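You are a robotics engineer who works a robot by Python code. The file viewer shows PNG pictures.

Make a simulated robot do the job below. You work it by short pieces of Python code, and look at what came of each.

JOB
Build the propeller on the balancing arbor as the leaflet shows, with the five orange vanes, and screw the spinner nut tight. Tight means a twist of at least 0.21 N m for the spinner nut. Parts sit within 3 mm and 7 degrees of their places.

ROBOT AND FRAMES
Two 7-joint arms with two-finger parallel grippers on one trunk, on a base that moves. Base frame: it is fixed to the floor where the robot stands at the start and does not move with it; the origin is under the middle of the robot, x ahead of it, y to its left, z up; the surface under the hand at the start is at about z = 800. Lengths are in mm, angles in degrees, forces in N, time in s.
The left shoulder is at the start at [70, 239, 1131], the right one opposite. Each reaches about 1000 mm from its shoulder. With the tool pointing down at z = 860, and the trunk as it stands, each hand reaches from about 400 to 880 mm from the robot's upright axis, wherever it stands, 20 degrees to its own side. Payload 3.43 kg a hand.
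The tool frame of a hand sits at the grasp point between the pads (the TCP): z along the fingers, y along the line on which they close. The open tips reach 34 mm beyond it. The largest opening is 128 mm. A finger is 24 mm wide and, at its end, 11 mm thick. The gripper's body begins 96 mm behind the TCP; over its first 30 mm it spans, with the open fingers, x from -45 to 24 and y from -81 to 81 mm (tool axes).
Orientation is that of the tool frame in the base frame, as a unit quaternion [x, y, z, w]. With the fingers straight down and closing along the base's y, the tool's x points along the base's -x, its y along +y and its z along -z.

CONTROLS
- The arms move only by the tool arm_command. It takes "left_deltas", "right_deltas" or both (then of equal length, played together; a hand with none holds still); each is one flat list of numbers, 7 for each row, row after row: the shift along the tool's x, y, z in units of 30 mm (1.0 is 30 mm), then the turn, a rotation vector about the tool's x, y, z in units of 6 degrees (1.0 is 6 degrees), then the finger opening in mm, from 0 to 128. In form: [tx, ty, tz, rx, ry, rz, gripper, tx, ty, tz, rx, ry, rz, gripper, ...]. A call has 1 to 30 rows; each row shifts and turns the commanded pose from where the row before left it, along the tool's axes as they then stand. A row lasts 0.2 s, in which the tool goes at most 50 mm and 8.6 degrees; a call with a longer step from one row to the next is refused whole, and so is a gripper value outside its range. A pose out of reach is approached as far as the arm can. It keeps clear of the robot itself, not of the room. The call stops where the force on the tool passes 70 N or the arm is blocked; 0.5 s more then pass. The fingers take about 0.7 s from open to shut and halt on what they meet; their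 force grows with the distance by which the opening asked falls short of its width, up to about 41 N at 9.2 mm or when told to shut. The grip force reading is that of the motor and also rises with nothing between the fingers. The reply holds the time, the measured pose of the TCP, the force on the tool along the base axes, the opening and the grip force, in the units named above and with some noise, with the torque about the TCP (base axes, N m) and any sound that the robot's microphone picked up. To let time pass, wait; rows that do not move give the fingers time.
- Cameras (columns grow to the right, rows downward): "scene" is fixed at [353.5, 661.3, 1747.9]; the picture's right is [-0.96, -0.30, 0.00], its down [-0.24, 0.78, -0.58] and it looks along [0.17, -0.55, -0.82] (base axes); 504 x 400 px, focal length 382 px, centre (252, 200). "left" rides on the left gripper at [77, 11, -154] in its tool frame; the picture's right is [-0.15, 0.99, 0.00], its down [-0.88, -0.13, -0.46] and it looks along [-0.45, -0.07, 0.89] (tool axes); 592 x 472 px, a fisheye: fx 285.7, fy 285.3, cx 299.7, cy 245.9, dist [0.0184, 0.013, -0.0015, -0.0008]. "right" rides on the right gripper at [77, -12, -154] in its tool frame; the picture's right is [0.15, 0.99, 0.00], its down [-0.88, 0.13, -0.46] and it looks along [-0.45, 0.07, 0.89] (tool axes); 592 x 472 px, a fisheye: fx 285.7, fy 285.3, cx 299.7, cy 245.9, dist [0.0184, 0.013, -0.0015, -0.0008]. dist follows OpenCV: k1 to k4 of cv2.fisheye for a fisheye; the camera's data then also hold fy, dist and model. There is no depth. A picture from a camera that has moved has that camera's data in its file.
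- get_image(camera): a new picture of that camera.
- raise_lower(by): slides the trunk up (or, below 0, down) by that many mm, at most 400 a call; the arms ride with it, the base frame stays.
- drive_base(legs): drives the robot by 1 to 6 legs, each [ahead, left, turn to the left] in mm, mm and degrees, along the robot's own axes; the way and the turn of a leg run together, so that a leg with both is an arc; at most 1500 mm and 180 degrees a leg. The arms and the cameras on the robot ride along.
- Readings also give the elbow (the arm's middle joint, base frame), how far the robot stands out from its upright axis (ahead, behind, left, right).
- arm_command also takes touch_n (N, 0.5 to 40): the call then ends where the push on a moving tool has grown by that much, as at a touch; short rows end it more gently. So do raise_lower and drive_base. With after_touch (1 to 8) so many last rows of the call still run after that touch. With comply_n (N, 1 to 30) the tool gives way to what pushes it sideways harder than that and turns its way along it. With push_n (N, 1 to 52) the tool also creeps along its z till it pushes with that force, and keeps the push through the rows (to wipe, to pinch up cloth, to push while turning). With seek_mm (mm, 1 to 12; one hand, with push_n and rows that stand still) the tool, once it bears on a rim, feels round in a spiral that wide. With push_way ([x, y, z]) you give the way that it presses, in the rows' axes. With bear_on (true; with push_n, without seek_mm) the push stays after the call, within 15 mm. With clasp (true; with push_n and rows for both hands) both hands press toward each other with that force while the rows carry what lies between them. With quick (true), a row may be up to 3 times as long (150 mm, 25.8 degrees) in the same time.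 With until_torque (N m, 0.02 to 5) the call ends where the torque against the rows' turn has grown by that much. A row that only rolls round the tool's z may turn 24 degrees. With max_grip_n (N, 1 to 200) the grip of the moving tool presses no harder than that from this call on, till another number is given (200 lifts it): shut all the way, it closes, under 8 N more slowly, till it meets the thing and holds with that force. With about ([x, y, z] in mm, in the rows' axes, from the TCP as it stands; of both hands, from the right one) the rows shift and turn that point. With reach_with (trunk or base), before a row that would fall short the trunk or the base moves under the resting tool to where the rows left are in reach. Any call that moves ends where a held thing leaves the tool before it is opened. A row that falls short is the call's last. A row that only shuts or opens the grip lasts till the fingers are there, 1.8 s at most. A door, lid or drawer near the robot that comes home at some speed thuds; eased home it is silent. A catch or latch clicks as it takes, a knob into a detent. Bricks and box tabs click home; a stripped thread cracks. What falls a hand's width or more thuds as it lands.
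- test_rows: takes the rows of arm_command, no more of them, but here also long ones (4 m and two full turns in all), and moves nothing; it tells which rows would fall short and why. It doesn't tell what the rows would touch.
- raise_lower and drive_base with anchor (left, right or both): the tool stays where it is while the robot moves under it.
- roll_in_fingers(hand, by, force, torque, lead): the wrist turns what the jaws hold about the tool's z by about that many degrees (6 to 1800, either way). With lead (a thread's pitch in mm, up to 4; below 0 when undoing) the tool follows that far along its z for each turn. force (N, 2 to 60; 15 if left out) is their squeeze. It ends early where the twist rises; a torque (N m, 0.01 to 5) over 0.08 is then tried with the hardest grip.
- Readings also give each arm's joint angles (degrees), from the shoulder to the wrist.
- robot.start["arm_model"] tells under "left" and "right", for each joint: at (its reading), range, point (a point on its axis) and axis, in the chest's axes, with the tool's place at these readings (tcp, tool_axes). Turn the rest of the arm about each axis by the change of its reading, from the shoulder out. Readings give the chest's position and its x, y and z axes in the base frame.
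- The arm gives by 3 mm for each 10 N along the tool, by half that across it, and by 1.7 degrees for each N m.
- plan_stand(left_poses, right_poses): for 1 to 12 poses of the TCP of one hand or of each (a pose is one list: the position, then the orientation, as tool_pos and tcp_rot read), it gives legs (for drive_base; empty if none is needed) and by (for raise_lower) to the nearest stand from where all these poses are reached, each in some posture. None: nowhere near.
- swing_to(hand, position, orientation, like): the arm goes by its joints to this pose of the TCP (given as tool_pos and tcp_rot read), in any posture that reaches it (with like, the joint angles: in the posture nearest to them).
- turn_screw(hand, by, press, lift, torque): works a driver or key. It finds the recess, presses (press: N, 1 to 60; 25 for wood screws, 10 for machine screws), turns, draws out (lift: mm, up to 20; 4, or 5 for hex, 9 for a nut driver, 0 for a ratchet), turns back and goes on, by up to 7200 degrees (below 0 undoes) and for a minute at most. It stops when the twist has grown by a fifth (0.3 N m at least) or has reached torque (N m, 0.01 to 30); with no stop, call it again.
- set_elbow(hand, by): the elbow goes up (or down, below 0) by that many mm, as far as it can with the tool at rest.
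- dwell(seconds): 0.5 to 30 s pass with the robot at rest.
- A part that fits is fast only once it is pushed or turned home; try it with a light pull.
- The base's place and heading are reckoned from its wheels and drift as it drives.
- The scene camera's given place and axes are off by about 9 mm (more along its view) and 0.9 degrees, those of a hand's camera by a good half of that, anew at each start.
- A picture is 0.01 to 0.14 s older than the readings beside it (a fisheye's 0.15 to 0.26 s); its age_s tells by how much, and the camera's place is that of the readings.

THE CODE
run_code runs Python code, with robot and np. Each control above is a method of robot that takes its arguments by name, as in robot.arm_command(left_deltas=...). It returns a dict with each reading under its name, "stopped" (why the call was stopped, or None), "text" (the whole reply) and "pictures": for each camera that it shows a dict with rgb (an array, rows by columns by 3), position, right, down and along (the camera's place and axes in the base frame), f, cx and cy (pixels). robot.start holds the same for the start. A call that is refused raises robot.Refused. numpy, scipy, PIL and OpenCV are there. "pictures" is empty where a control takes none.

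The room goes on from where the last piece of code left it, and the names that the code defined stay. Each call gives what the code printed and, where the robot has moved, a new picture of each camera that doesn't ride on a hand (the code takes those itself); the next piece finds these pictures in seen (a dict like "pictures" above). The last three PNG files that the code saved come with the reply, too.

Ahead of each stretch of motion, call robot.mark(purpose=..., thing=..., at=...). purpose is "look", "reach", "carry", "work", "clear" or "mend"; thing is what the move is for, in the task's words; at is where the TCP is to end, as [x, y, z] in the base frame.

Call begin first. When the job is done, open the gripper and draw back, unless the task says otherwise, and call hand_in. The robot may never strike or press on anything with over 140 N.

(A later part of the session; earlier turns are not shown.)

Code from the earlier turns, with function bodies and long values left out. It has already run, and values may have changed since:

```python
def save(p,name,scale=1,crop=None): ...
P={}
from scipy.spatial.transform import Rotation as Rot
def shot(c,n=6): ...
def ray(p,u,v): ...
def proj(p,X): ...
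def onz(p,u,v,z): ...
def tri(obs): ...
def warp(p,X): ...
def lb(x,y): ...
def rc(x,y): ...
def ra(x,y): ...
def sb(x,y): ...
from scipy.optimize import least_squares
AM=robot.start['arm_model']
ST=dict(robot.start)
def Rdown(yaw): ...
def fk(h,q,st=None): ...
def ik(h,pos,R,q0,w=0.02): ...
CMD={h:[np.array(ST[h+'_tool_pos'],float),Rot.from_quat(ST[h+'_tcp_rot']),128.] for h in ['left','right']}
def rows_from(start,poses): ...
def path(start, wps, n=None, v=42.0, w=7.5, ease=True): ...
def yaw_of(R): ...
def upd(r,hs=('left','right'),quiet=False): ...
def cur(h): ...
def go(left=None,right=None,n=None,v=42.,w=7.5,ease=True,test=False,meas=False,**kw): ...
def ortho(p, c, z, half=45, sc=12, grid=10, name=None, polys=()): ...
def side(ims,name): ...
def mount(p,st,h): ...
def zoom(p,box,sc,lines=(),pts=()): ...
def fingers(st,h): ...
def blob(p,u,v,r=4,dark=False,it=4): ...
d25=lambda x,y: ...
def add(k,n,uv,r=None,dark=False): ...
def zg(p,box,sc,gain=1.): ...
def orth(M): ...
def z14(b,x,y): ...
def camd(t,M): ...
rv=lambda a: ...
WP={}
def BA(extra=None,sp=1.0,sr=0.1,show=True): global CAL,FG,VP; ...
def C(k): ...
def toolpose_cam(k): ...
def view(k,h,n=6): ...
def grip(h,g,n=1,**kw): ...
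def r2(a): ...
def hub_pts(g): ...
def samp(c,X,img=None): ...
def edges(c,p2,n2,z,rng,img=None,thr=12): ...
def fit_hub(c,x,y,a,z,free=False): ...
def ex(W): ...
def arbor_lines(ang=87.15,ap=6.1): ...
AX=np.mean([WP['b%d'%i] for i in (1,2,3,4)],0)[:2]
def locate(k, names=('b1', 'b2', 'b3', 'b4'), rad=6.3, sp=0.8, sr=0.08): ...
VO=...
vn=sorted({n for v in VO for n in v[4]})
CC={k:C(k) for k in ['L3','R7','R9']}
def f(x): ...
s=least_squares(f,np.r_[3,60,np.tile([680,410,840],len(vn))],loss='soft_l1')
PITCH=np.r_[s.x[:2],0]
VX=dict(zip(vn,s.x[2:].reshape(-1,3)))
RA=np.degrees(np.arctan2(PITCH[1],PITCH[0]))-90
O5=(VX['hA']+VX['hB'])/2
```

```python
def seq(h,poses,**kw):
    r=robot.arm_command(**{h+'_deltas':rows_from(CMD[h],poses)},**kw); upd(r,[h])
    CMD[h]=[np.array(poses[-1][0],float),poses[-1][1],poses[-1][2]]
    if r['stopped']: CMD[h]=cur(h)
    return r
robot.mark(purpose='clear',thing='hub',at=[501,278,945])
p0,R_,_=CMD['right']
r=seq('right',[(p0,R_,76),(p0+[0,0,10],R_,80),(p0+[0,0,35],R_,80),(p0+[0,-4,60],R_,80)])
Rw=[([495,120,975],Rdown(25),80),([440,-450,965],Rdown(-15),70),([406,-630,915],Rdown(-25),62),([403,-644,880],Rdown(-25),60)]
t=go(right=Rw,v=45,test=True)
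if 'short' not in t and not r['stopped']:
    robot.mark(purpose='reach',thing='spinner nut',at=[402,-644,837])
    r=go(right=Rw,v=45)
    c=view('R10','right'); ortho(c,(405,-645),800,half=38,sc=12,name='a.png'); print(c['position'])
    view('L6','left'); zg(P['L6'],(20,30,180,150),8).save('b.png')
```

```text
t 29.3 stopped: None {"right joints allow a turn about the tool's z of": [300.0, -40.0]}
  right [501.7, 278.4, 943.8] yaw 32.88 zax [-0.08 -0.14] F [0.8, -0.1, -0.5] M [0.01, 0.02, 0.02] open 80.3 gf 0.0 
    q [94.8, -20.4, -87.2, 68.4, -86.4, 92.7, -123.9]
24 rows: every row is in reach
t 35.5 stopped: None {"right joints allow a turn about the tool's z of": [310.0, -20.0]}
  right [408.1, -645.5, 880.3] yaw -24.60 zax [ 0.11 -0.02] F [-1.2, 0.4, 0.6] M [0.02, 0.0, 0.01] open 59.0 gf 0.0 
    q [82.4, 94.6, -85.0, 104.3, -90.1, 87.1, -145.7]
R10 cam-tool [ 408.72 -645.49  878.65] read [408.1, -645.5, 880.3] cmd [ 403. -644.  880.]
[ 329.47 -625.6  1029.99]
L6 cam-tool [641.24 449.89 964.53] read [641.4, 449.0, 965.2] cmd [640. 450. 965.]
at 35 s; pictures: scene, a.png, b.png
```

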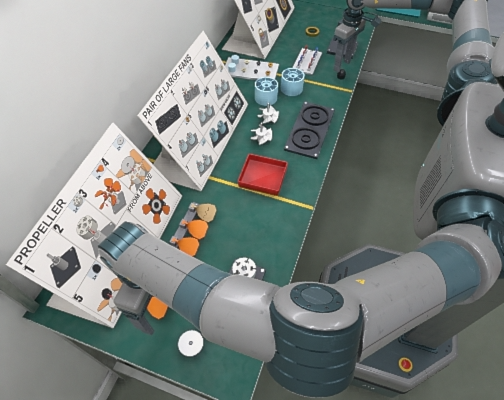

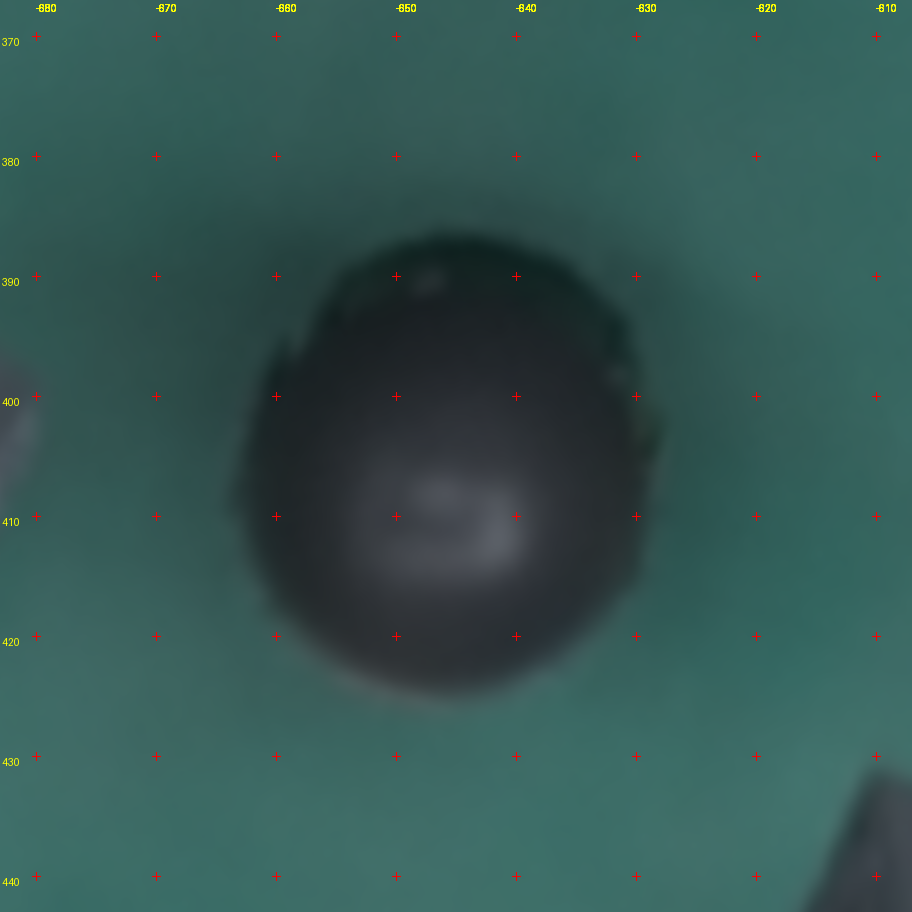

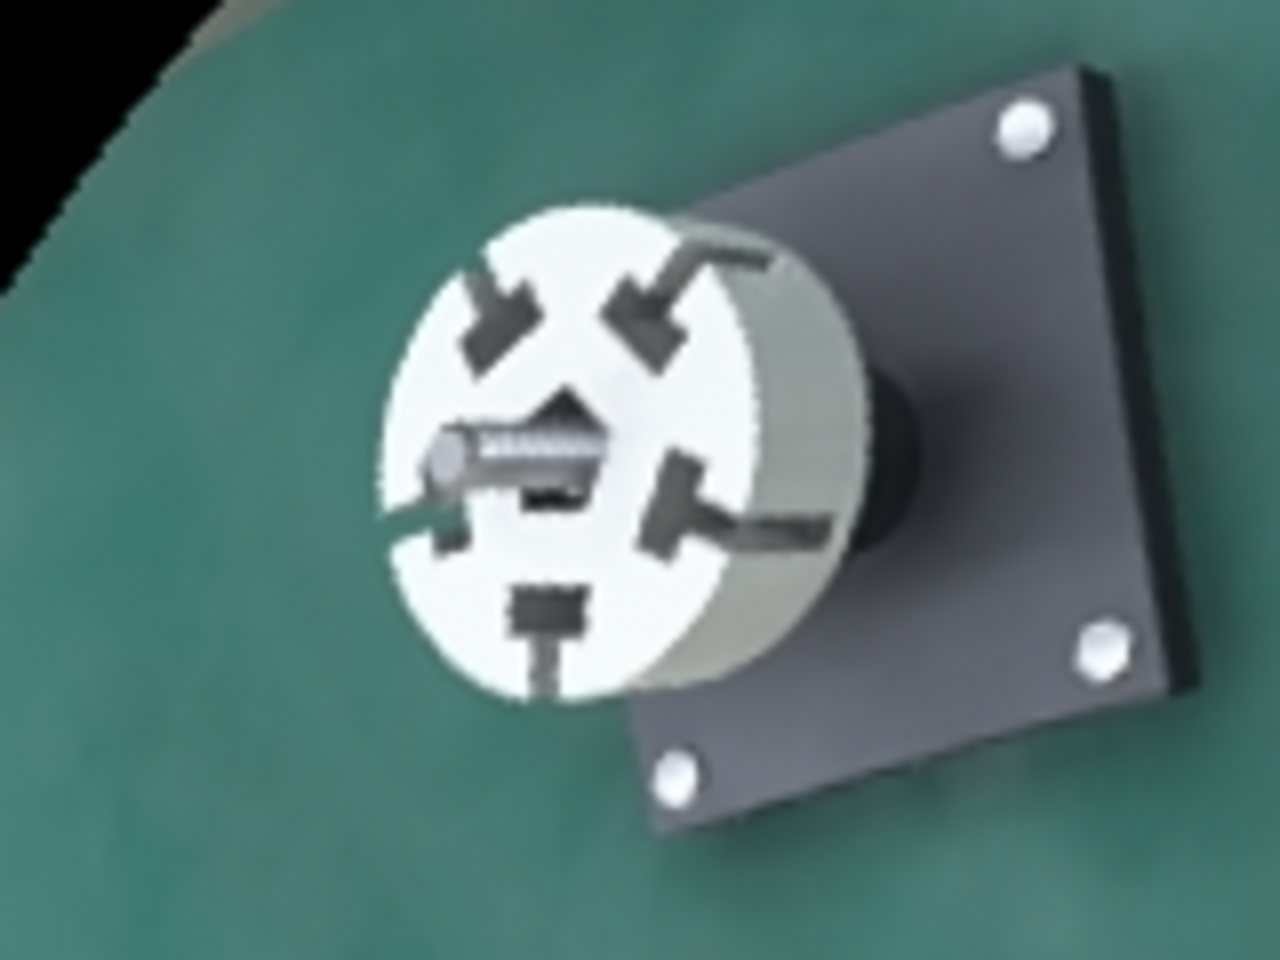

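```python
CMD['right']=[np.array([408.4,-645.5,879.5]),Rdown(-24.65),60]
def after(h,r,start,poses):
    CMD[h]=[np.array(poses[-1][0],float),poses[-1][1],poses[-1][2]]
    if r['stopped']:
        if "row's line" in r['stopped']:
            m=np.array(r[h+'_tool_pos']); pts=[start]+list(poses); best=None
            for a,b in zip(pts[:-1],pts[1:]):
                A=np.array(a[0],float);d=np.array(b[0])-A; u=np.clip((m-A)@d/max(d@d,1e-9),0,1); e=np.linalg.norm(A+u*d-m)
                if best is None or e<best[0]: best=(e,A+u*d,b[1],b[2])
            CMD[h]=list(best[1:])
        else: CMD[h]=cur(h)
def seq(h,poses,**kw):
    s=list(CMD[h]); r=robot.arm_command(**{h+'_deltas':rows_from(s,poses)},**kw); upd(r,[h]); after(h,r,s,poses); return r
def mv(h,wps,n=None,v=42.,w=7.5,ease=True,**kw): return seq(h,path(CMD[h],wps,n,v,w,ease),**kw)
r=mv('right',[([403,-644.8,860],Rdown(-25),52),([402.3,-644.7,837],Rdown(-25),48)],n=4)
c=view('R11','right'); im=ortho(dict(c,rgb=c['rgb']*2.2),(405,-645),800,half=38,sc=12,name='a.png'); print(c['position'])
```

```text
t 36.7 stopped: None {"right joints allow a turn about the tool's z of": [310.0, -20.0]}
  right [403.7, -644.2, 837.1] yaw -25.18 zax [-0.11  0.02] F [0.0, -0.7, 0.5] M [0.01, -0.01, -0.01] open 49.4 gf 0.1 
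    q [78.3, 94.5, -88.2, 104.5, -91.6, 80.1, -144.8]
R11 cam-tool [ 402.39 -643.89  835.56] read [403.7, -644.2, 837.1] cmd [ 402.3 -644.7  837. ]
[ 324.76 -623.55  987.11]
at 37 s; pictures: scene, a.png
```

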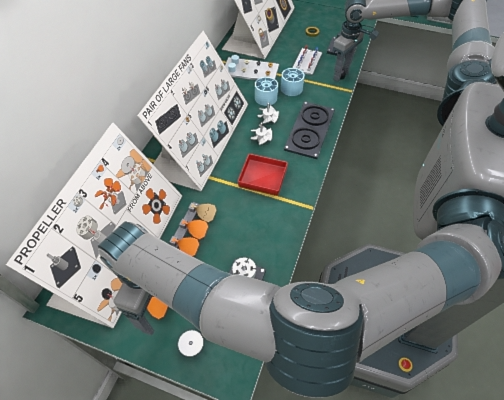

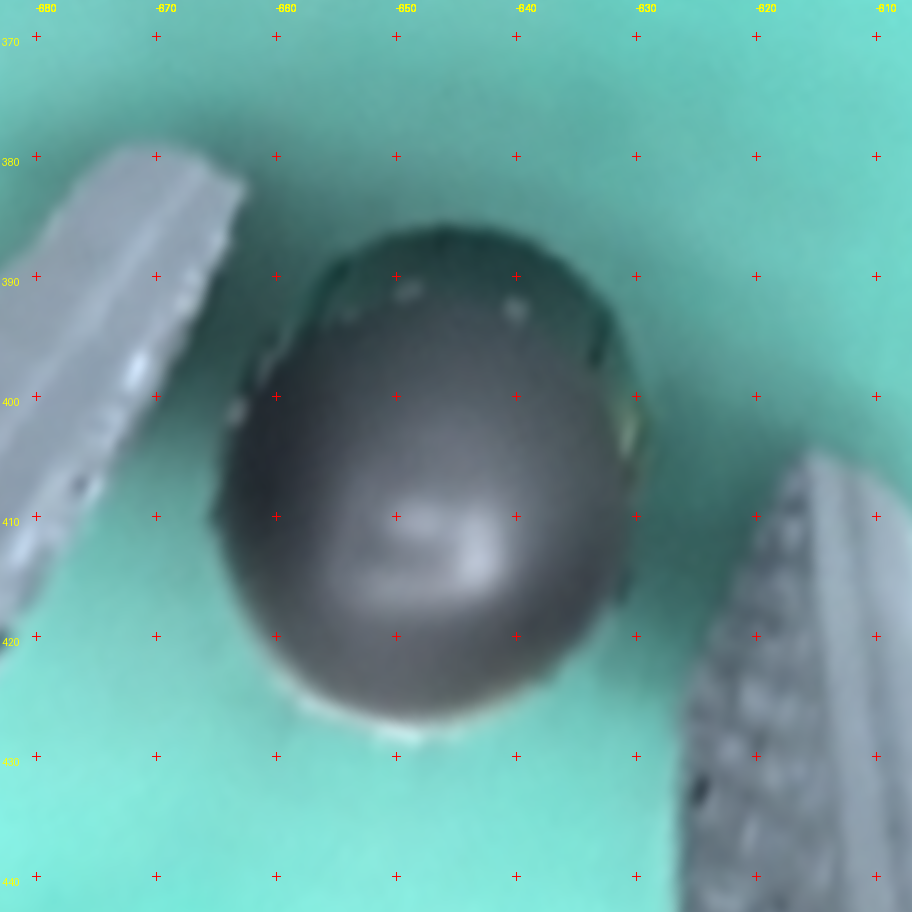

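```python
def fit_circ(c,cen,R,z,angs,sign=1,img=None,fixR=False,rngs=(2.5,1.5),thr=3):
    n=np.array([r2(a)@[1,0] for a in angs]); x=np.r_[cen,R]
    for rng in rngs:
        E,ok=edges(c,x[:2]+x[2]*n,sign*n,z,rng,img,thr)
        s=least_squares(lambda v:np.r_[(np.linalg.norm(E-v[:2],axis=1)-v[2])[ok],(v[2]-R)*(100 if fixR else 0)],x,loss='soft_l1',f_scale=.2); x=s.x
    print('circle',x,'n',ok.sum(),'mad %.2f'%np.median(abs(s.fun))); return x
c=C('R11'); G=np.ascontiguousarray(c['rgb'][...,1]); t=toolpose_cam('R11')[0]
x=fit_circ(c,(401.3,-645.3),15.6,800,np.arange(100,235,4),-1,G); print(t, x[:2]-t[:2])
d=np.clip(x[:2]-t[:2],-2,2)
tg=CMD['right'][0]+[d[0],d[1],0]; R_=CMD['right'][1]
r=seq('right',[(tg,R_,41),(tg,R_,0),(tg,R_,0)])
c=view('R12','right'); G=np.ascontiguousarray(c['rgb'][...,1]); t=toolpose_cam('R12')[0]
x=fit_circ(c,t[:2],x[2],800,np.arange(115,215,4),-1,G,fixR=True); print(t,x[:2]-t[:2])
ortho(dict(c,rgb=c['rgb']*2.2),(405,-645),800,half=38,sc=12,name='a.png')
```

```text
circle [ 401.3  -645.33   15.57] n 34 mad 0.07
[ 403.05 -644.04  836.33] [-1.75 -1.29]
t 37.6 stopped: None {'left_mean force': [-0.27, -0.04, -0.06], 'right_mean force': [-0.08, -0.19, 0.37], "right joints allow a turn about the tool's z of": [310.0, -20.0]}
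  right [401.2, -644.8, 837.2] yaw -25.07 zax [-0.2   0.16] F [-0.4, 0.1, -0.5] M [0.02, 0.01, 0.01] open 30.7 gf 41.0 
    q [78.3, 94.8, -88.2, 104.4, -91.4, 80.2, -145.1]
R12 cam-tool [ 401.29 -645.84  837.95] read [401.2, -644.8, 837.2] cmd [ 400.55 -645.99  837.  ]
circle [ 401.48 -645.46   15.57] n 25 mad 0.05
[ 401.25 -645.32  837.58] [ 0.23 -0.14]
at 38 s; pictures: scene, a.png
```

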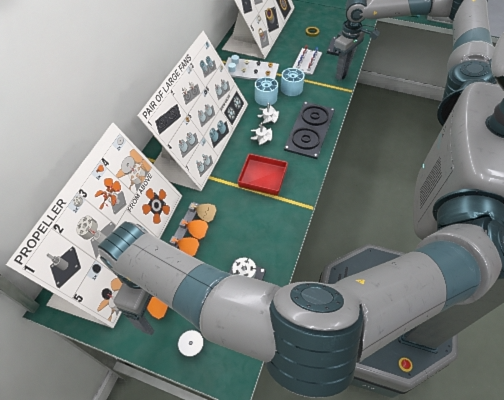

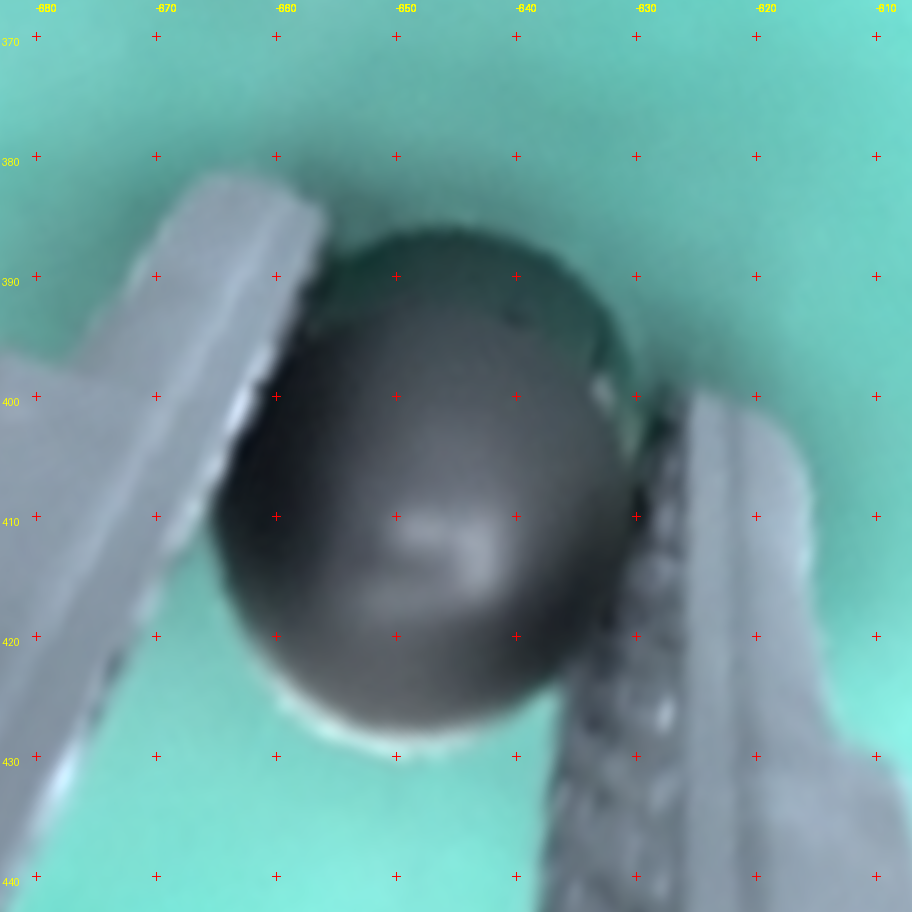

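```python
TH=23.
def tool_in_vane(th=None,d=5.,u=53.5):
    th=np.radians(TH if th is None else th); c,s=np.cos(th),np.sin(th)
    M=np.array([[1,0,0],[0,-c,-s],[0,s,-c]]).T
    return np.array([u,0,-11.8])-(34-d)*M[:,2],Rot.from_matrix(M)
def Rz(a): return Rot.from_euler('z',a,degrees=True)
def tool_for(O,a,tv=None):
    t,R=tv or tool_in_vane(); return np.array(O)+Rz(a).apply(t),Rz(a)*R
HZ=872.7
def slotO(a): return np.r_[AX+r2(a)@[15.9,0],HZ]
p,R=tool_for(O5,RA+180); q5,e=ik('left',p,R,ST['left_joint angles']); print('rack5',p,q5,e)
for a in [-21,51,123,195,267]:
    q=q5
    for u in np.linspace(0,1,8)[1:]:
        p,R=tool_for(O5*(1-u)+slotO(a)*u,(RA+180)*(1-u)+a*u); q,e=ik('left',p,R,q)
    pts_=fk('left',q)[2]
    print(a,p,q,round(e,1),'wrist',pts_[5],'elbow',pts_[3],'cam',p+R.apply([77,11,-154]))
ct,cM=CAL['right']
for pos,yaw in [([500,40,880],20),([500,40,880],30),([520,50,880],20),([480,30,880],35),([500,30,900],30)]:
    R=Rdown(yaw).as_matrix(); c=camd(pos+R@ct,R@cM); print(pos,yaw,proj(c,np.array([[*AX,875],[*AX,900],WP['b1'],WP['b4']])).ravel(),np.linalg.norm(c['position']-[*AX,875]))
print('box',tri([(C('right0'),*d25(577,444)),(C('left0'),*d25(169,567))]),tri([(C('right0'),*d25(725,626)),(C('left0'),*d25(318,677))]))
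```

```text
rack5 [677.62 432.47 848.44] [-66.   140.78  20.1   66.68 164.   -58.54 -18.29] 3.008502737583335
-21 [562.11 245.12 887.59] [ -66.    147.     53.35  117.08   85.53  -79.28 -121.23] 8.8 wrist [ 525.5   168.67 1109.41] elbow [ 418.73  447.6  1267.93] cam [ 608.8   151.89 1025.05]
51 [553.86 327.37 887.59] [-61.63 147.    38.67  97.53 116.4  -77.82 -84.09] 0.0 wrist [ 625.46  269.28 1104.85] elbow [ 407.56  452.44 1287.34] cam [ 656.95  342.97 1025.05]
123 [473.08 344.94 887.59] [-47.22 138.43  16.43 108.15 141.18 -56.82 -38.37] 0.0 wrist [ 550.43  395.11 1104.85] elbow [ 330.49  513.55 1332.74] cam [ 490.1   447.8  1025.05]
195 [431.41 273.55 887.59] [-35.25 146.98  -2.38 135.21 164.    -7.08   9.05] 0.0 wrist [ 407.56  362.63 1104.84] elbow [ 302.96  470.65 1407.7 ] cam [ 338.84  321.52 1025.05]
267 [486.43 211.85 887.59] [-66.   128.6   57.39 136.88  70.38 -64.35 172.  ] 39.3 wrist [ 421.56  246.26 1121.05] elbow [ 340.53  553.99 1235.37] cam [ 412.2   138.64 1025.05]
[500, 40, 880] 20 [508.71 344.37 520.79 361.98 487.38 271.2  442.58 318.97] 329.65102331668004
[500, 40, 880] 30 [478.92 369.91 488.76 388.1  467.97 297.25 417.89 337.02] 337.93028437689463
[520, 50, 880] 20 [518.05 328.26 531.46 345.79 494.02 252.86 448.62 303.61] 317.30079496754405
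[480, 30, 880] 35 [451.48 392.97 459.21 411.15 446.93 323.45 395.93 356.86] 354.23522170499837
[500, 30, 900] 30 [475.03 359.1  484.36 375.82 464.16 290.83 417.33 328.66] 356.07093388542796
box (array([ 492.  , -126.87,  826.66]), [array([-0.2,  1.3]), array([-0.2, -1. ])]) (array([615.17,  -8.64, 829.76]), [array([-0.1,  0.8]), array([-0.1, -0.7])])
at 38 s; pictures: none, as the robot has not moved
```

```python
def rackO(i): return O5+(i-5)*PITCH
def trial(i,a,tv=None,h='left'):
    A0=RA+180; ps=[]
    for O,an in [(rackO(i)+[0,0,40],A0),(rackO(i),A0),(rackO(i)+[0,0,50],A0)]+[((rackO(i)+[0,0,100])*(1-u)+(slotO(a)+[0,0,70])*u,A0*(1-u)+a*u) for u in (.25,.5,.75,1)]+[(slotO(a)+[0,0,25],a),(slotO(a),a)]:
        ps.append((*tool_for(O,an,tv),60))
    return robot.test_rows(**{h+'_deltas':rows_from(CMD[h],ps)})['text']
for i,a in [(5,-21),(4,51),(3,123),(2,195),(1,267)]: print(i,a,trial(i,a))
```

```text
5 -21 left hand would fall short: row 9 (row 9: joint 1, 2 at its end (1 is at the shoulder); short by 24.0 mm and 0.0 degrees; another posture of the arm reaches the last pose; with reach_with the robot looks for a place from which the rows are in reach)
4 51 every row is in reach
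3 123 every row is in reach
2 195 every row is in reach
1 267 left hand would fall short: row 2, 7, 8, 9 (row 2: joint 1, 2 at its end (1 is at the shoulder); short by 41.0 mm and 0.0 degrees; another posture of the arm reaches the last pose; with reach_with the robot looks for a place from which the rows are in reach)
at 38 s; pictures: scene
```

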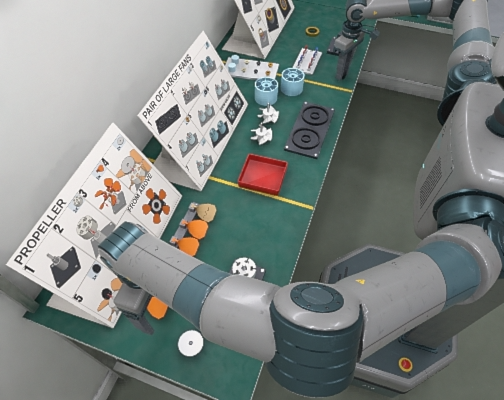

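```python
def ikm(h,pos,R,q0,w=0.03):
    rg=np.array(AM[h]['range']);q0=np.array(q0,float);Rm=R.as_matrix()
    def f(q):
        p,M,_=fk(h,q); m=np.minimum(q-rg[:,0],rg[:,1]-q)
        return np.r_[p-pos,300*Rot.from_matrix(M@Rm.T).as_rotvec(),w*(q-q0),.1*np.clip(20-m,0,None)]
    s=least_squares(f,np.clip(q0,rg[:,0]+.1,rg[:,1]-.1),bounds=(rg[:,0],rg[:,1]),max_nfev=40)
    q=s.x; return q,np.linalg.norm(s.fun[:6]),np.minimum(q-rg[:,0],rg[:,1]-q).min()
import time;t0=time.time()
for name,q0,dz in [('now',ST['left_joint angles'],150),('ord',[85,35,85,90,90,90,90],0)]:
    print(name,dz)
    for i in (1,5):
        p,R=tool_for(rackO(i)+[0,0,dz],RA+180); q5,e,m=ikm('left',p,R,q0); print(' rack',i,q5,round(e,1),round(m))
    for a in [-93,-21,51,123,195,267,339]:
        q=q5
        for u in np.linspace(0,1,5)[1:]:
            p,R=tool_for(O5*(1-u)+slotO(a)*u+[0,0,dz],(RA+180)*(1-u)+a*u); q,e,m=ikm('left',p,R,q)
        print(' ',a,q,round(e,1),round(m),'elbow',fk('left',q)[2][3]-[0,0,dz])
print(time.time()-t0)
```

```text
now 150
 rack 1 [-58.86 145.42  48.9   85.68 140.14 -60.32  25.52] 0.0 2
 rack 5 [-58.41 134.12  39.14  65.07 145.32 -76.67  -2.67] 0.1 8
  -93 [ -28.79  147.     35.22  142.41   81.68  -46.63 -172.  ] 28.3 0 elbow [ 270.81  453.43 1294.79]
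  -21 [ -54.67  145.93   62.01  113.24   99.47  -91.06 -130.54] 0.0 1 elbow [ 381.08  452.18 1185.88]
  51 [-53.25 142.85  50.59  94.77 120.17 -97.29 -85.59] 0.0 4 elbow [ 367.75  474.7  1180.65]
  123 [-41.32 126.49  39.74 105.37 135.89 -85.1  -23.93] 0.0 21 elbow [ 267.66  568.18 1171.39]
  195 [-17.5  124.91  20.3  131.89 129.16 -48.06  56.17] 0.0 12 elbow [ 175.19  580.92 1217.51]
  267 [-26.02 147.    32.66 137.41  94.4  -43.83 172.  ] 2.2 0 elbow [ 255.94  454.44 1303.23]
  339 [-30.48 147.    21.   104.45 133.56 -57.79 172.  ] 168.3 0 elbow [ 281.17  459.46 1283.47]
ord 0
 rack 1 [109.01 -23.   135.2   86.11  80.62  74.9  122.49] 0.1 0
 rack 5 [ 92.36  -2.3  106.69  65.58  90.54  96.94 114.81] 0.0 18
  -93 [ 132.89  -23.    147.    125.15   85.42   47.55 -172.  ] 108.6 0 elbow [ 382.17   85.17 1386.06]
  -21 [125.89 -23.   147.   110.24  62.26  34.06 -79.12] 103.1 0 elbow [ 410.72   85.26 1346.03]
  51 [120.13 -23.   145.05  97.52  31.08  53.86  19.96] 0.1 0 elbow [ 430.4    86.18 1311.42]
  123 [117.86 -15.47 133.63 108.15  53.71  69.1   56.47] 0.0 8 elbow [ 450.68  144.88 1309.07]
  195 [124.62 -17.3  137.43 135.21  88.28  66.1   91.99] 0.1 6 elbow [ 425.19  129.95 1349.41]
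  267 [128.96 -23.   147.   141.32 119.32  56.05 146.5 ] 64.7 0 elbow [ 398.79   85.22 1364.04]
  339 [122.99 -23.   147.   138.84 155.02  40.56 172.  ] 194.6 0 elbow [ 421.07   85.29 1328.49]
1.41510009765625
at 38 s; pictures: none, as the robot has not moved
```

```python
for name,q0,dz in [('ordA',[85,35,-85,90,-90,90,-90],0),('ordB',[85,35,-85,90,90,-90,90],0)]:
    print(name,dz)
    for i in (1,5):
        p,R=tool_for(rackO(i)+[0,0,dz],RA+180); q5,e,m=ikm('left',p,R,q0); print(' rack',i,q5,round(e,1),round(m))
    for a in [-93,-21,51,123,195,267,339]:
        q=q5
        for u in np.linspace(0,1,7)[1:]:
            p,R=tool_for(O5*(1-u)+slotO(a)*u+[0,0,dz],(RA+180)*(1-u)+a*u); q,e,m=ikm('left',p,R,q)
        print(' ',a,q,round(e,1),round(m),'elbow',fk('left',q)[2][3]-[0,0,dz])
```

```text
ordA 0
 rack 1 [  75.42   40.99  -76.47   86.12  -83.5    78.05 -140.64] 0.0 31
 rack 5 [  71.18   52.02  -65.92   65.59  -81.3    89.98 -171.36] 0.1 1
  -93 [ 170.    -23.   -140.87  144.   -164.      1.02 -172.  ] 456.8 0 elbow [ 161.54   49.48 1508.89]
  -21 [ 168.35  -23.   -147.    144.   -164.     -4.03 -172.  ] 310.7 0 elbow [ 174.53   52.09 1506.77]
  51 [  86.47   33.92  -90.8   141.25  -84.4   115.   -172.  ] 288.5 0 elbow [ 442.55  448.6  1110.25]
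  123 [  53.11   54.7   -41.61  114.89  -79.49  115.   -172.  ] 52.6 0 elbow [296.4  574.01 994.25]
  195 [  60.89   72.63  -61.59  135.2   -89.55   73.9  -105.37] 0.0 9 elbow [ 212.8   637.04 1072.03]
  267 [  71.38   50.52  -73.39  141.31 -118.94   97.71   -8.11] 0.0 3 elbow [ 353.58  547.54 1048.06]
  339 [  95.86   38.05 -102.43  116.08 -102.28   99.23   56.58] 0.0 16 elbow [ 425.38  475.52 1163.22]
ordB 0
 rack 1 [ 75.41  41.   -76.46  86.13  96.5  -78.05  39.36] 0.0 37
 rack 5 [ 74.84  52.85 -73.17  65.59 102.69 -87.05   8.07] 0.0 28
  -93 [ 118.68   42.64 -132.33  141.33   60.36  -62.36 -168.46] 0.1 3 elbow [ 370.9   508.78 1273.57]
  -21 [ 105.22   35.52 -115.05  116.09   81.9   -89.62 -121.69] 0.0 25 elbow [ 426.21  461.26 1216.39]
  51 [ 103.18   42.44 -114.64   97.53  103.    -95.77  -77.68] 0.0 19 elbow [ 399.95  503.72 1197.14]
  123 [ 79.21  63.57 -80.21 108.15 108.13 -96.41 -11.31] 0.0 19 elbow [ 286.19  606.01 1098.35]
  195 [ 70.6   73.81 -73.09 135.21  91.06 -70.19  74.56] 0.0 9 elbow [ 213.63  639.43 1093.34]
  267 [  64.74   48.91  -65.12  141.31   60.2  -102.55  169.08] 0.1 3 elbow [ 350.26  540.27 1016.59]
  339 [  27.27   18.4   -20.05  118.86    3.52 -115.    172.  ] 154.5 0 elbow [284.81 361.94 783.1 ]
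at 38 s; pictures: none, as the robot has not moved
```

```python
pg,Rg=tool_for(O5,RA+180)
for up in [100,140]:
    pp=pg-Rg.apply([0,0,1])*up
    for seed in ([75,53,-73,66,103,-87,8],[110,55,-110,80,100,-80,15]):
        qB,e,m=ikm('left',pp,Rg,seed); print(up,pp,qB,e,m)
        q0=np.array(ST['left_joint angles'])
        for u in np.linspace(0,1,7):
            p,M,pt=fk('left',q0*(1-u)+qB*u); print('   ',p,M[:,2],'elbow',pt[3])
```

```text
100 [679.51 471.5  940.49] [ 84.68  53.66 -74.84  60.05 105.02 -96.15   5.5 ] 0.007782215686272167 18.849544888006903
    [637.94 447.69 969.67] [ 0.01  0.   -1.  ] elbow [ 327.36  527.64 1316.06]
    [ 562.77  635.99 1040.68] [ 0.11  0.03 -0.99] elbow [ 202.97  598.01 1323.46]
    [ 472.12  736.56 1012.24] [ 0.17 -0.07 -0.98] elbow [ 112.96  644.92 1259.76]
    [445.1  742.46 925.82] [ 0.19 -0.26 -0.95] elbow [  92.44  664.69 1162.22]
    [497.53 674.61 857.84] [ 0.15 -0.43 -0.89] elbow [ 146.21  656.23 1081.65]
    [591.5  571.19 859.92] [ 0.06 -0.5  -0.87] elbow [ 247.13  621.09 1060.73]
    [679.51 471.49 940.48] [-0.02 -0.39 -0.92] elbow [ 348.38  563.07 1116.52]
100 [679.51 471.5  940.49] [  98.76   53.81 -103.16   60.06  120.64  -86.5     1.44] 0.01565441915805539 28.49702899921688
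    [637.94 447.69 969.67] [ 0.01  0.   -1.  ] elbow [ 327.36  527.64 1316.06]
    [ 551.27  646.53 1034.75] [ 0.11  0.01 -0.99] elbow [ 194.69  599.28 1326.64]
    [455.05 741.05 989.13] [ 0.18 -0.13 -0.98] elbow [ 101.69  646.44 1258.19]
    [437.39 728.29 889.63] [ 0.2  -0.34 -0.92] elbow [  87.98  665.21 1157.3 ]
    [502.24 643.38 825.48] [ 0.15 -0.52 -0.84] elbow [ 153.18  655.26 1084.65]
    [598.13 541.33 842.6 ] [ 0.04 -0.55 -0.83] elbow [ 258.34  619.6  1085.37]
    [679.5  471.49 940.49] [-0.02 -0.39 -0.92] elbow [ 346.04  563.53 1168.95]
140 [680.27 487.11 977.31] [ 90.83  53.35 -79.92  56.21 107.78 -98.59   3.34] 0.01665508565850211 16.40672111723569
    [637.94 447.69 969.67] [ 0.01  0.   -1.  ] elbow [ 327.36  527.64 1316.06]
    [ 559.89  641.9  1046.24] [ 0.12  0.03 -0.99] elbow [ 199.33  598.46 1325.12]
    [ 465.88  743.93 1017.46] [ 0.17 -0.09 -0.98] elbow [ 108.27  645.44 1259.59]
    [441.05 747.9  929.97] [ 0.2  -0.28 -0.94] elbow [  91.25  664.84 1160.88]
    [498.83 678.54 866.8 ] [ 0.16 -0.46 -0.87] elbow [ 150.9   655.66 1084.27]
    [595.5  578.04 880.52] [ 0.05 -0.52 -0.86] elbow [ 254.81  619.71 1073.87]
    [680.26 487.1  977.3 ] [-0.02 -0.39 -0.92] elbow [ 350.94  561.12 1143.71]
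140 [680.27 487.11 977.31] [ 101.55   53.21 -102.55   56.22  120.65  -91.24    0.03] 0.018782854763083064 23.76208592661905
    [637.94 447.69 969.67] [ 0.01  0.   -1.  ] elbow [ 327.36  527.64 1316.06]
    [ 550.24  650.09 1040.39] [ 0.11  0.01 -0.99] elbow [ 192.87  599.64 1327.13]
    [452.07 746.57 996.96] [ 0.18 -0.13 -0.97] elbow [  99.71  646.84 1257.39]
    [435.36 735.08 899.05] [ 0.21 -0.35 -0.91] elbow [  88.41  665.27 1155.91]
    [503.15 652.36 839.6 ] [ 0.15 -0.53 -0.83] elbow [ 157.03  654.6  1085.81]
    [601.13 553.86 865.85] [ 0.03 -0.56 -0.83] elbow [ 263.39  617.9  1092.58]
    [680.26 487.1  977.31] [-0.02 -0.39 -0.92] elbow [ 347.3   560.54 1183.41]
at 38 s; pictures: none, as the robot has not moved
```

```python
Rw=[([404,-636,880],Rdown(-24),0),([440,-480,935],Rdown(-17),0),([485,-150,935],Rdown(0),0),([495,-35,905],Rdown(5),0)]
t=go(right=Rw,test=True)
if 'short' not in t:
    robot.mark(purpose='carry',thing='spinner nut',at=[495,-35,905])
    r=mv('right',Rw)
    view('R13','right'); c=locate('R13'); save(P['R13'],'a.png',2.5)
```

```text
18 rows: every row is in reach
t 42.5 stopped: None {"right joints allow a turn about the tool's z of": [260.0, -80.0]}
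  right [496.6, -35.5, 905.3] yaw 4.70 zax [0.11 0.  ] F [0.1, 0.3, -0.9] M [0.01, 0.01, 0.04] open 30.7 gf 41.0 
    q [89.7, 22.7, -87.5, 115.9, -89.5, 92.1, -91.5]
R13 cam-tool [496.23 -35.22 905.97] read [496.6, -35.5, 905.3] cmd [495. -35. 905.]
R13 ['b1', 'b2', 'b4'] tool [496.21 -34.74 906.14] d [-0.21  0.62  0.5   0.01 -0.02  0.03] res [ 0.   0.  -0.1 -0.1  0.1  0.1]
at 43 s; pictures: scene, a.png
```

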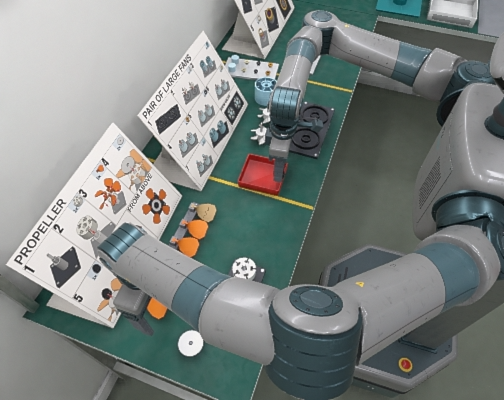

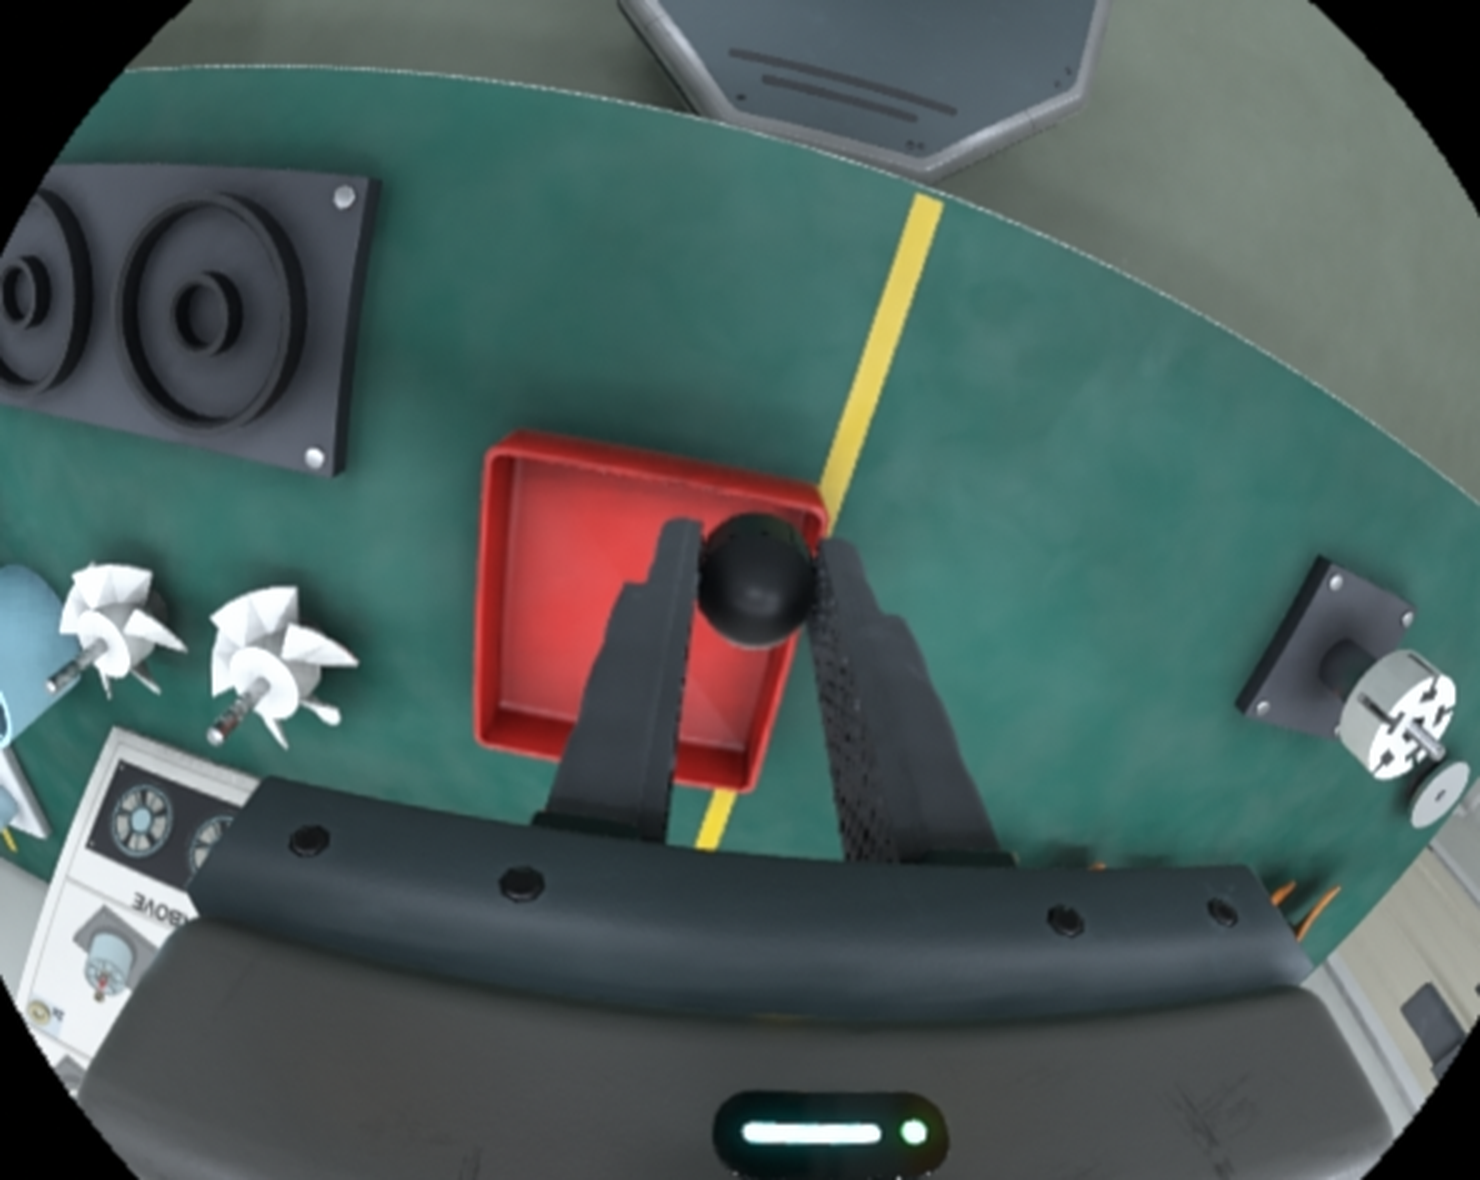

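```python
pp=pg-Rg.apply([0,0,1])*130
qB,e,m=ikm('left',pp,Rg,[95,53,-90,60,112,-93,3])
robot.mark(purpose='reach',thing='orange vane',at=[float(a) for a in pp])
try:
    r=robot.swing_to(hand='left',position=[float(a) for a in pp],orientation=[float(a) for a in Rg.as_quat()],like=[float(a) for a in qB]); upd(r)
    CMD['left']=[pp,Rg,100]
    if r['stopped']: CMD['left']=cur('left')
    print(r['trunk travel left (down, up)'],np.degrees((Rot.from_quat(r['left_tcp_rot'])*Rg.inv()).as_rotvec()))
    view('L7','left'); save(P['L7'],'a.png',2.5)
except robot.Refused as e: print('refused',e)
```

```text
t 50.6 stopped: None {}
  left [679.0, 483.1, 968.0] yaw -2.39 zax [ -1.27 -22.45] F [-0.4, 0.3, -0.5] M [0.02, -0.02, 0.01] open 100.1 gf 0.1 
    q [-59.1, 135.0, 30.4, 59.4, 152.2, -76.5, -12.1]
  right [496.6, -35.5, 905.3] yaw 4.70 zax [0. 0.] F [0.1, -0.8, 0.4] M [0.0, 0.0, 0.03] open 30.7 gf 41.1 
    q [89.7, 22.7, -87.6, 116.0, -89.6, 92.0, -91.5]
[-612.0, 328.0] [-0.08  0.31  0.26]
L7 cam-tool [680.17 483.61 967.  ] read [679.0, 483.1, 968.0] cmd [680.08 483.2  968.1 ]
at 51 s; pictures: scene, a.png
```

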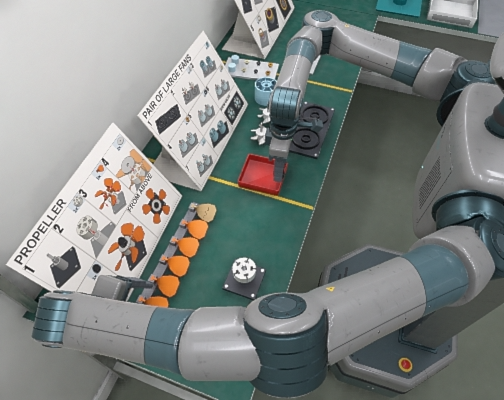

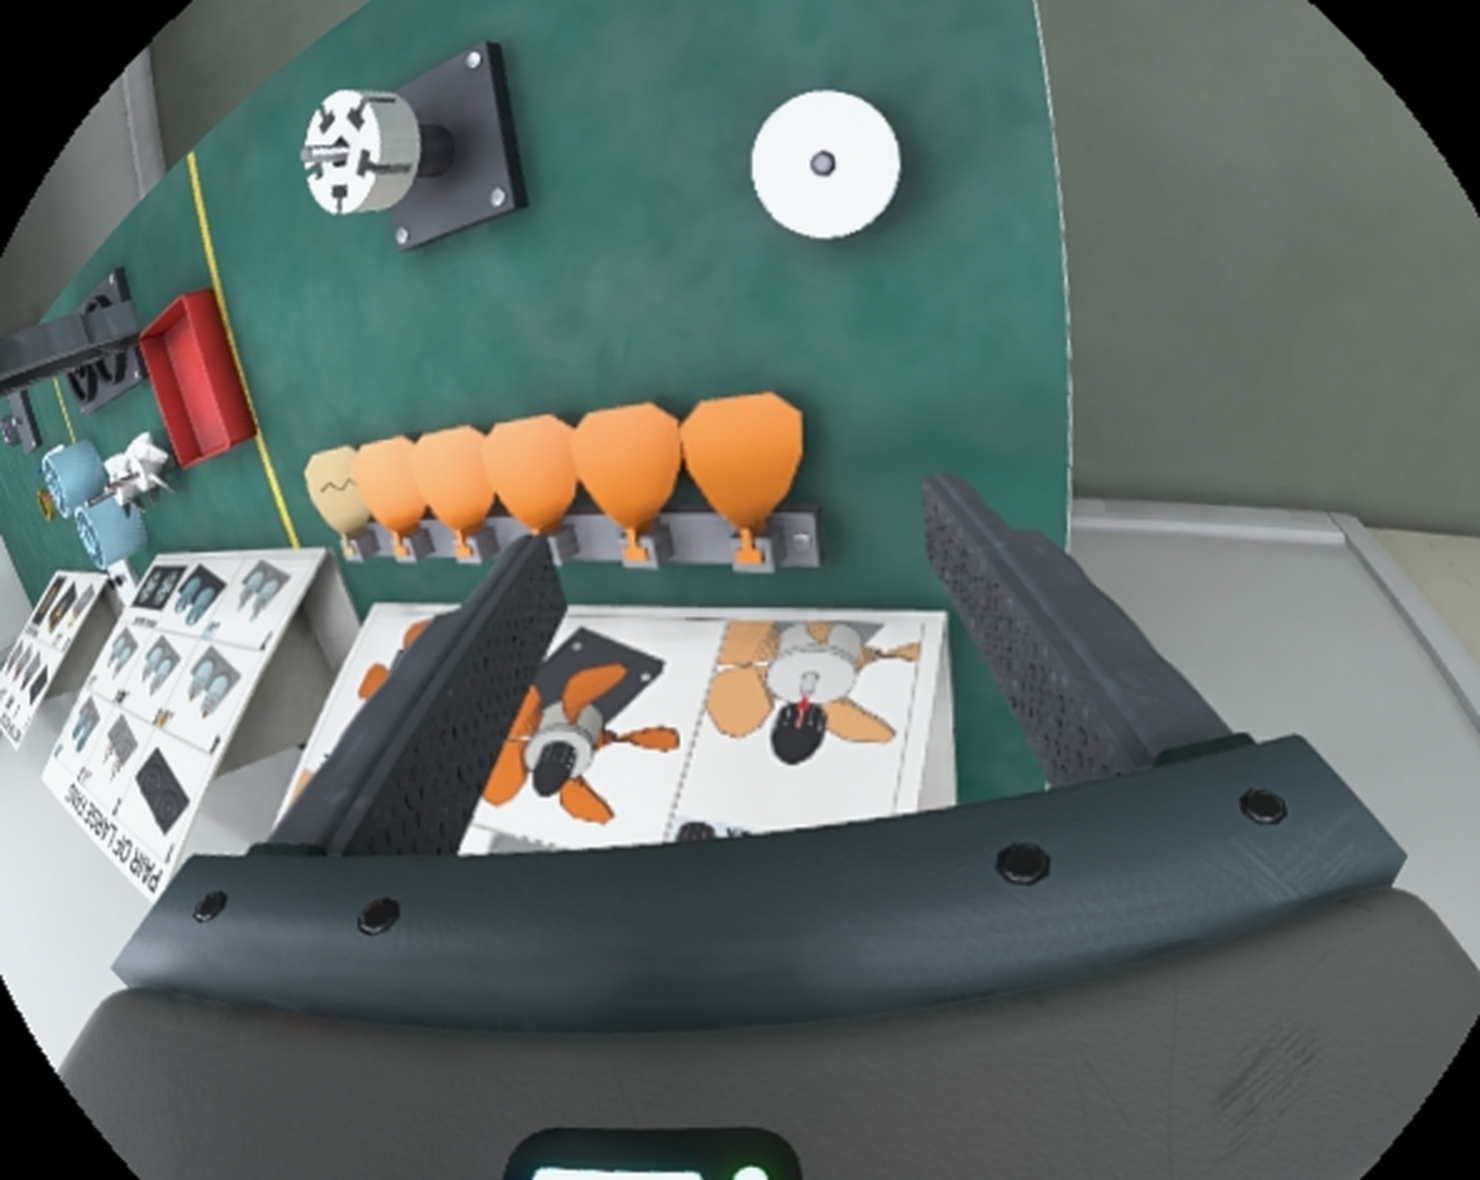

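```python
def swing_check(q0,q1):
    ps=np.array([fk('left',q0*(1-u)+q1*u)[0] for u in np.linspace(0,1,11)]); d=ps[-1]-ps[0]
    u=np.clip((ps-ps[0])@d/(d@d),0,1); return np.linalg.norm(ps-ps[0]-u[:,None]*d,axis=1).max(),min(ps[0,2],ps[-1,2])-ps[:,2].min(),ps[5]
pg4,_=tool_for(rackO(4),RA+180); pp4=pg4-Rg.apply([0,0,1])*110
QB=[ikm('left',pp4,Rg,s_)[0] for s_ in ([75,53,-60,66,95,-87,8],[100,53,-100,60,120,-90,0])]; print(QB)
p,R=tool_for(slotO(195),195); p=p-R.apply([0,0,1])*70
for seed in ([-30,135,10,133,145,-25,30],[-30,115,20,133,120,-45,60],[-50,105,45,133,105,-60,70]):
    q,e=ik('left',p,R,seed); print(q,e,fk('left',q)[2][3])
    for qb in QB: print('   ',swing_check(q,qb))
for i,a in [(5,195),(4,123),(3,51),(2,-21)]: print(i,a,trial(i,a))
for dz in (100,200,300):
    print(dz)
    for i in (1,2,3):
        p,R=tool_for(rackO(i)+[0,0,dz],RA+180); print(' rack',i,ikm('left',p,R,ST['left_joint angles']))
    p,R=tool_for(slotO(-21)+[0,0,dz],-21); print(' -21',ikm('left',p,R,[-55,146,62,113,99,-91,-130]))
    p,R=tool_for(slotO(267)+[0,0,dz],267); R=R*Rz(180); print(' 267v2',ikm('left',p,R,[-26,147,32,137,94,-43,-8]))
```

```text
[array([ 80.98,  52.65, -67.18,  70.  , 101.9 , -96.89,  16.16]), array([  99.44,   53.8 , -100.99,   69.99,  118.88,  -83.84,   11.32])]
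[-20.92 138.78  -2.25 135.12 141.62 -22.91  32.06] 0.0022373634416829203 [ 217.78  523.39 1420.09]
    (np.float64(181.63450005626382), np.float64(50.38817814489653), array([502.93, 535.61, 944.43]))
    (np.float64(185.36043356885313), np.float64(81.08260335449279), array([490.8 , 526.71, 909.75]))
[-26.03 116.59  18.4  135.12 112.31 -45.5   61.44] 0.001697879965883752 [ 188.48  618.62 1298.52]
    (np.float64(153.65809975153184), np.float64(58.69307987091679), array([523.6 , 510.35, 916.98]))
    (np.float64(140.6405555726476), np.float64(85.43928613260164), array([514.77, 477.54, 886.44]))
[-46.69 105.12  47.65 135.12 105.69 -61.07  68.1 ] 0.00043101896745606933 [ 185.76  647.39 1208.21]
    (np.float64(152.63398254625972), np.float64(68.43281603169714), array([514.63, 501.57, 905.17]))
    (np.float64(128.9164213034102), np.float64(89.44153292075737), array([510.65, 455.15, 879.28]))
5 195 every row is in reach
4 123 every row is in reach
3 51 every row is in reach
2 -21 left hand would fall short: row 5, 6, 7, 9 (row 5: joint 1, 2 at its end (1 is at the shoulder); short by 8.0 mm and 38.0 degrees; another posture of the arm reaches the last pose; with reach_with the robot looks for a place from which the rows are in reach)
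100
 rack 1 (array([-60.44, 147.  ,  43.86,  87.55, 141.84, -53.56,  23.05]), np.float64(0.04454379167051025), np.float64(2.842170943040401e-14))
 rack 2 (array([-58.83, 143.44,  39.56,  85.02, 144.73, -56.2 ,  15.33]), np.float64(0.033078776453489264), np.float64(3.5579904661173885))
 rack 3 (array([-58.53, 139.72,  37.45,  80.97, 145.67, -60.29,   8.77]), np.float64(0.029741239170253994), np.float64(7.277645663333544))
 -21 (array([ -57.69,  147.  ,   58.74,  115.56,   95.72,  -86.78, -126.58]), np.float64(0.04558783358178968), np.float64(8.526512829121202e-13))
 267v2 (array([-45.25, 137.03,  50.04, 140.54,  80.86, -61.1 ,   1.51]), np.float64(0.047484377252147214), np.float64(3.460708963587564))
200
 rack 1 (array([-53.97, 146.69,  48.15,  84.13, 143.77, -64.34,  25.34]), np.float64(0.03452158776979512), np.float64(0.3137032955983159))
 rack 2 (array([-53.05, 142.69,  45.32,  81.56, 144.36, -67.7 ,  19.22]), np.float64(0.0279100060414935), np.float64(4.312576290715555))
 rack 3 (array([-52.59, 139.37,  42.75,  77.42, 144.91, -71.64,  12.81]), np.float64(0.0233015993903658), np.float64(7.625190981278479))
 -21 (array([ -51.6 ,  145.99,   65.75,  110.57,  103.36,  -96.01, -133.38]), np.float64(0.036288018397024946), np.float64(1.0125835700791583))
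 267v2 (array([-32.35, 136.75,  52.73, 134.41, 100.64, -63.74, -12.19]), np.float64(0.02447675249589186), np.float64(9.587206546859107))
300
 rack 1 (array([-51.3 , 147.  ,  57.19,  76.43, 142.79, -77.78,  28.84]), np.float64(0.046563916974896626), np.float64(2.842170943040401e-14))
 rack 2 (array([-49.54, 143.85,  52.4 ,  73.71, 144.45, -80.44,  22.  ]), np.float64(0.03022939531235328), np.float64(3.152982142028179))
 rack 3 (array([-49.13, 140.98,  49.62,  69.31, 144.62, -84.34,  15.62]), np.float64(0.026475230827632097), np.float64(6.022836216453783))
 -21 (array([ -46.76,  147.  ,   72.1 ,  101.72,  108.53, -105.8 , -140.4 ]), np.float64(0.09319895800571484), np.float64(2.842170943040401e-14))
 267v2 (array([-25.27, 137.06,  58.03, 124.3 , 114.83, -72.43, -23.61]), np.float64(0.023183655039015344), np.float64(9.936347329937234))
at 51 s; pictures: scene
```

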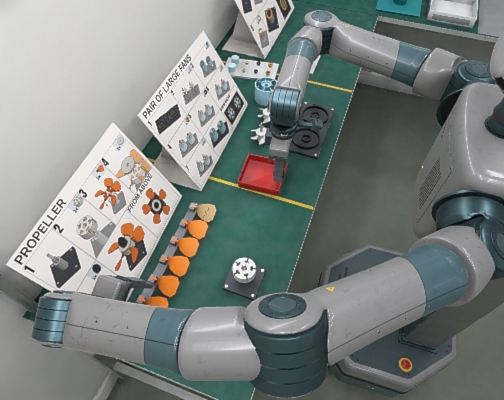

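```python
locate('L7')
robot.mark(purpose='reach',thing='orange vane',at=[float(a) for a in pg])
r=mv('left',[(pg-Rg.apply([0,0,1])*22,Rg,62)],v=35)
print(np.degrees((Rot.from_quat(r['left_tcp_rot'])*Rg.inv()).as_rotvec()))
view('L8','left'); locate('L8'); save(P['L8'],'a.png',2.5); zg(P['L8'],(220,170,380,310),10).save('b.png')
```

```text
L7 ['b2', 'b3', 'b4'] tool [679.35 482.78 967.1 ] d [-0.23 -0.57 -0.4  -0.02 -0.01 -0.02] res [ 0.   0.3  0.1 -0.1 -0.2 -0.3]
t 52.4 stopped: None {"left joints allow a turn about the tool's z of": [160.0, -190.0]}
  left [678.6, 442.6, 868.7] yaw -2.58 zax [ -0.95 -22.43] F [-0.1, 0.3, 0.1] M [-0.02, -0.01, -0.02] open 62.1 gf 0.1 
    q [-65.7, 136.2, 29.0, 67.0, 153.5, -62.6, -11.9]
[-0.07 -0.05  0.21]
L8 cam-tool [677.5  443.1  865.56] read [678.6, 442.6, 868.7] cmd [678.04 441.05 868.69]
L8 ['b4'] tool [676.65 441.82 869.23] d [-1.39 -1.03  2.1  -0.08  0.07 -0.02] res [-0.2 -0.1]
at 52 s; pictures: scene, a.png, b.png
```

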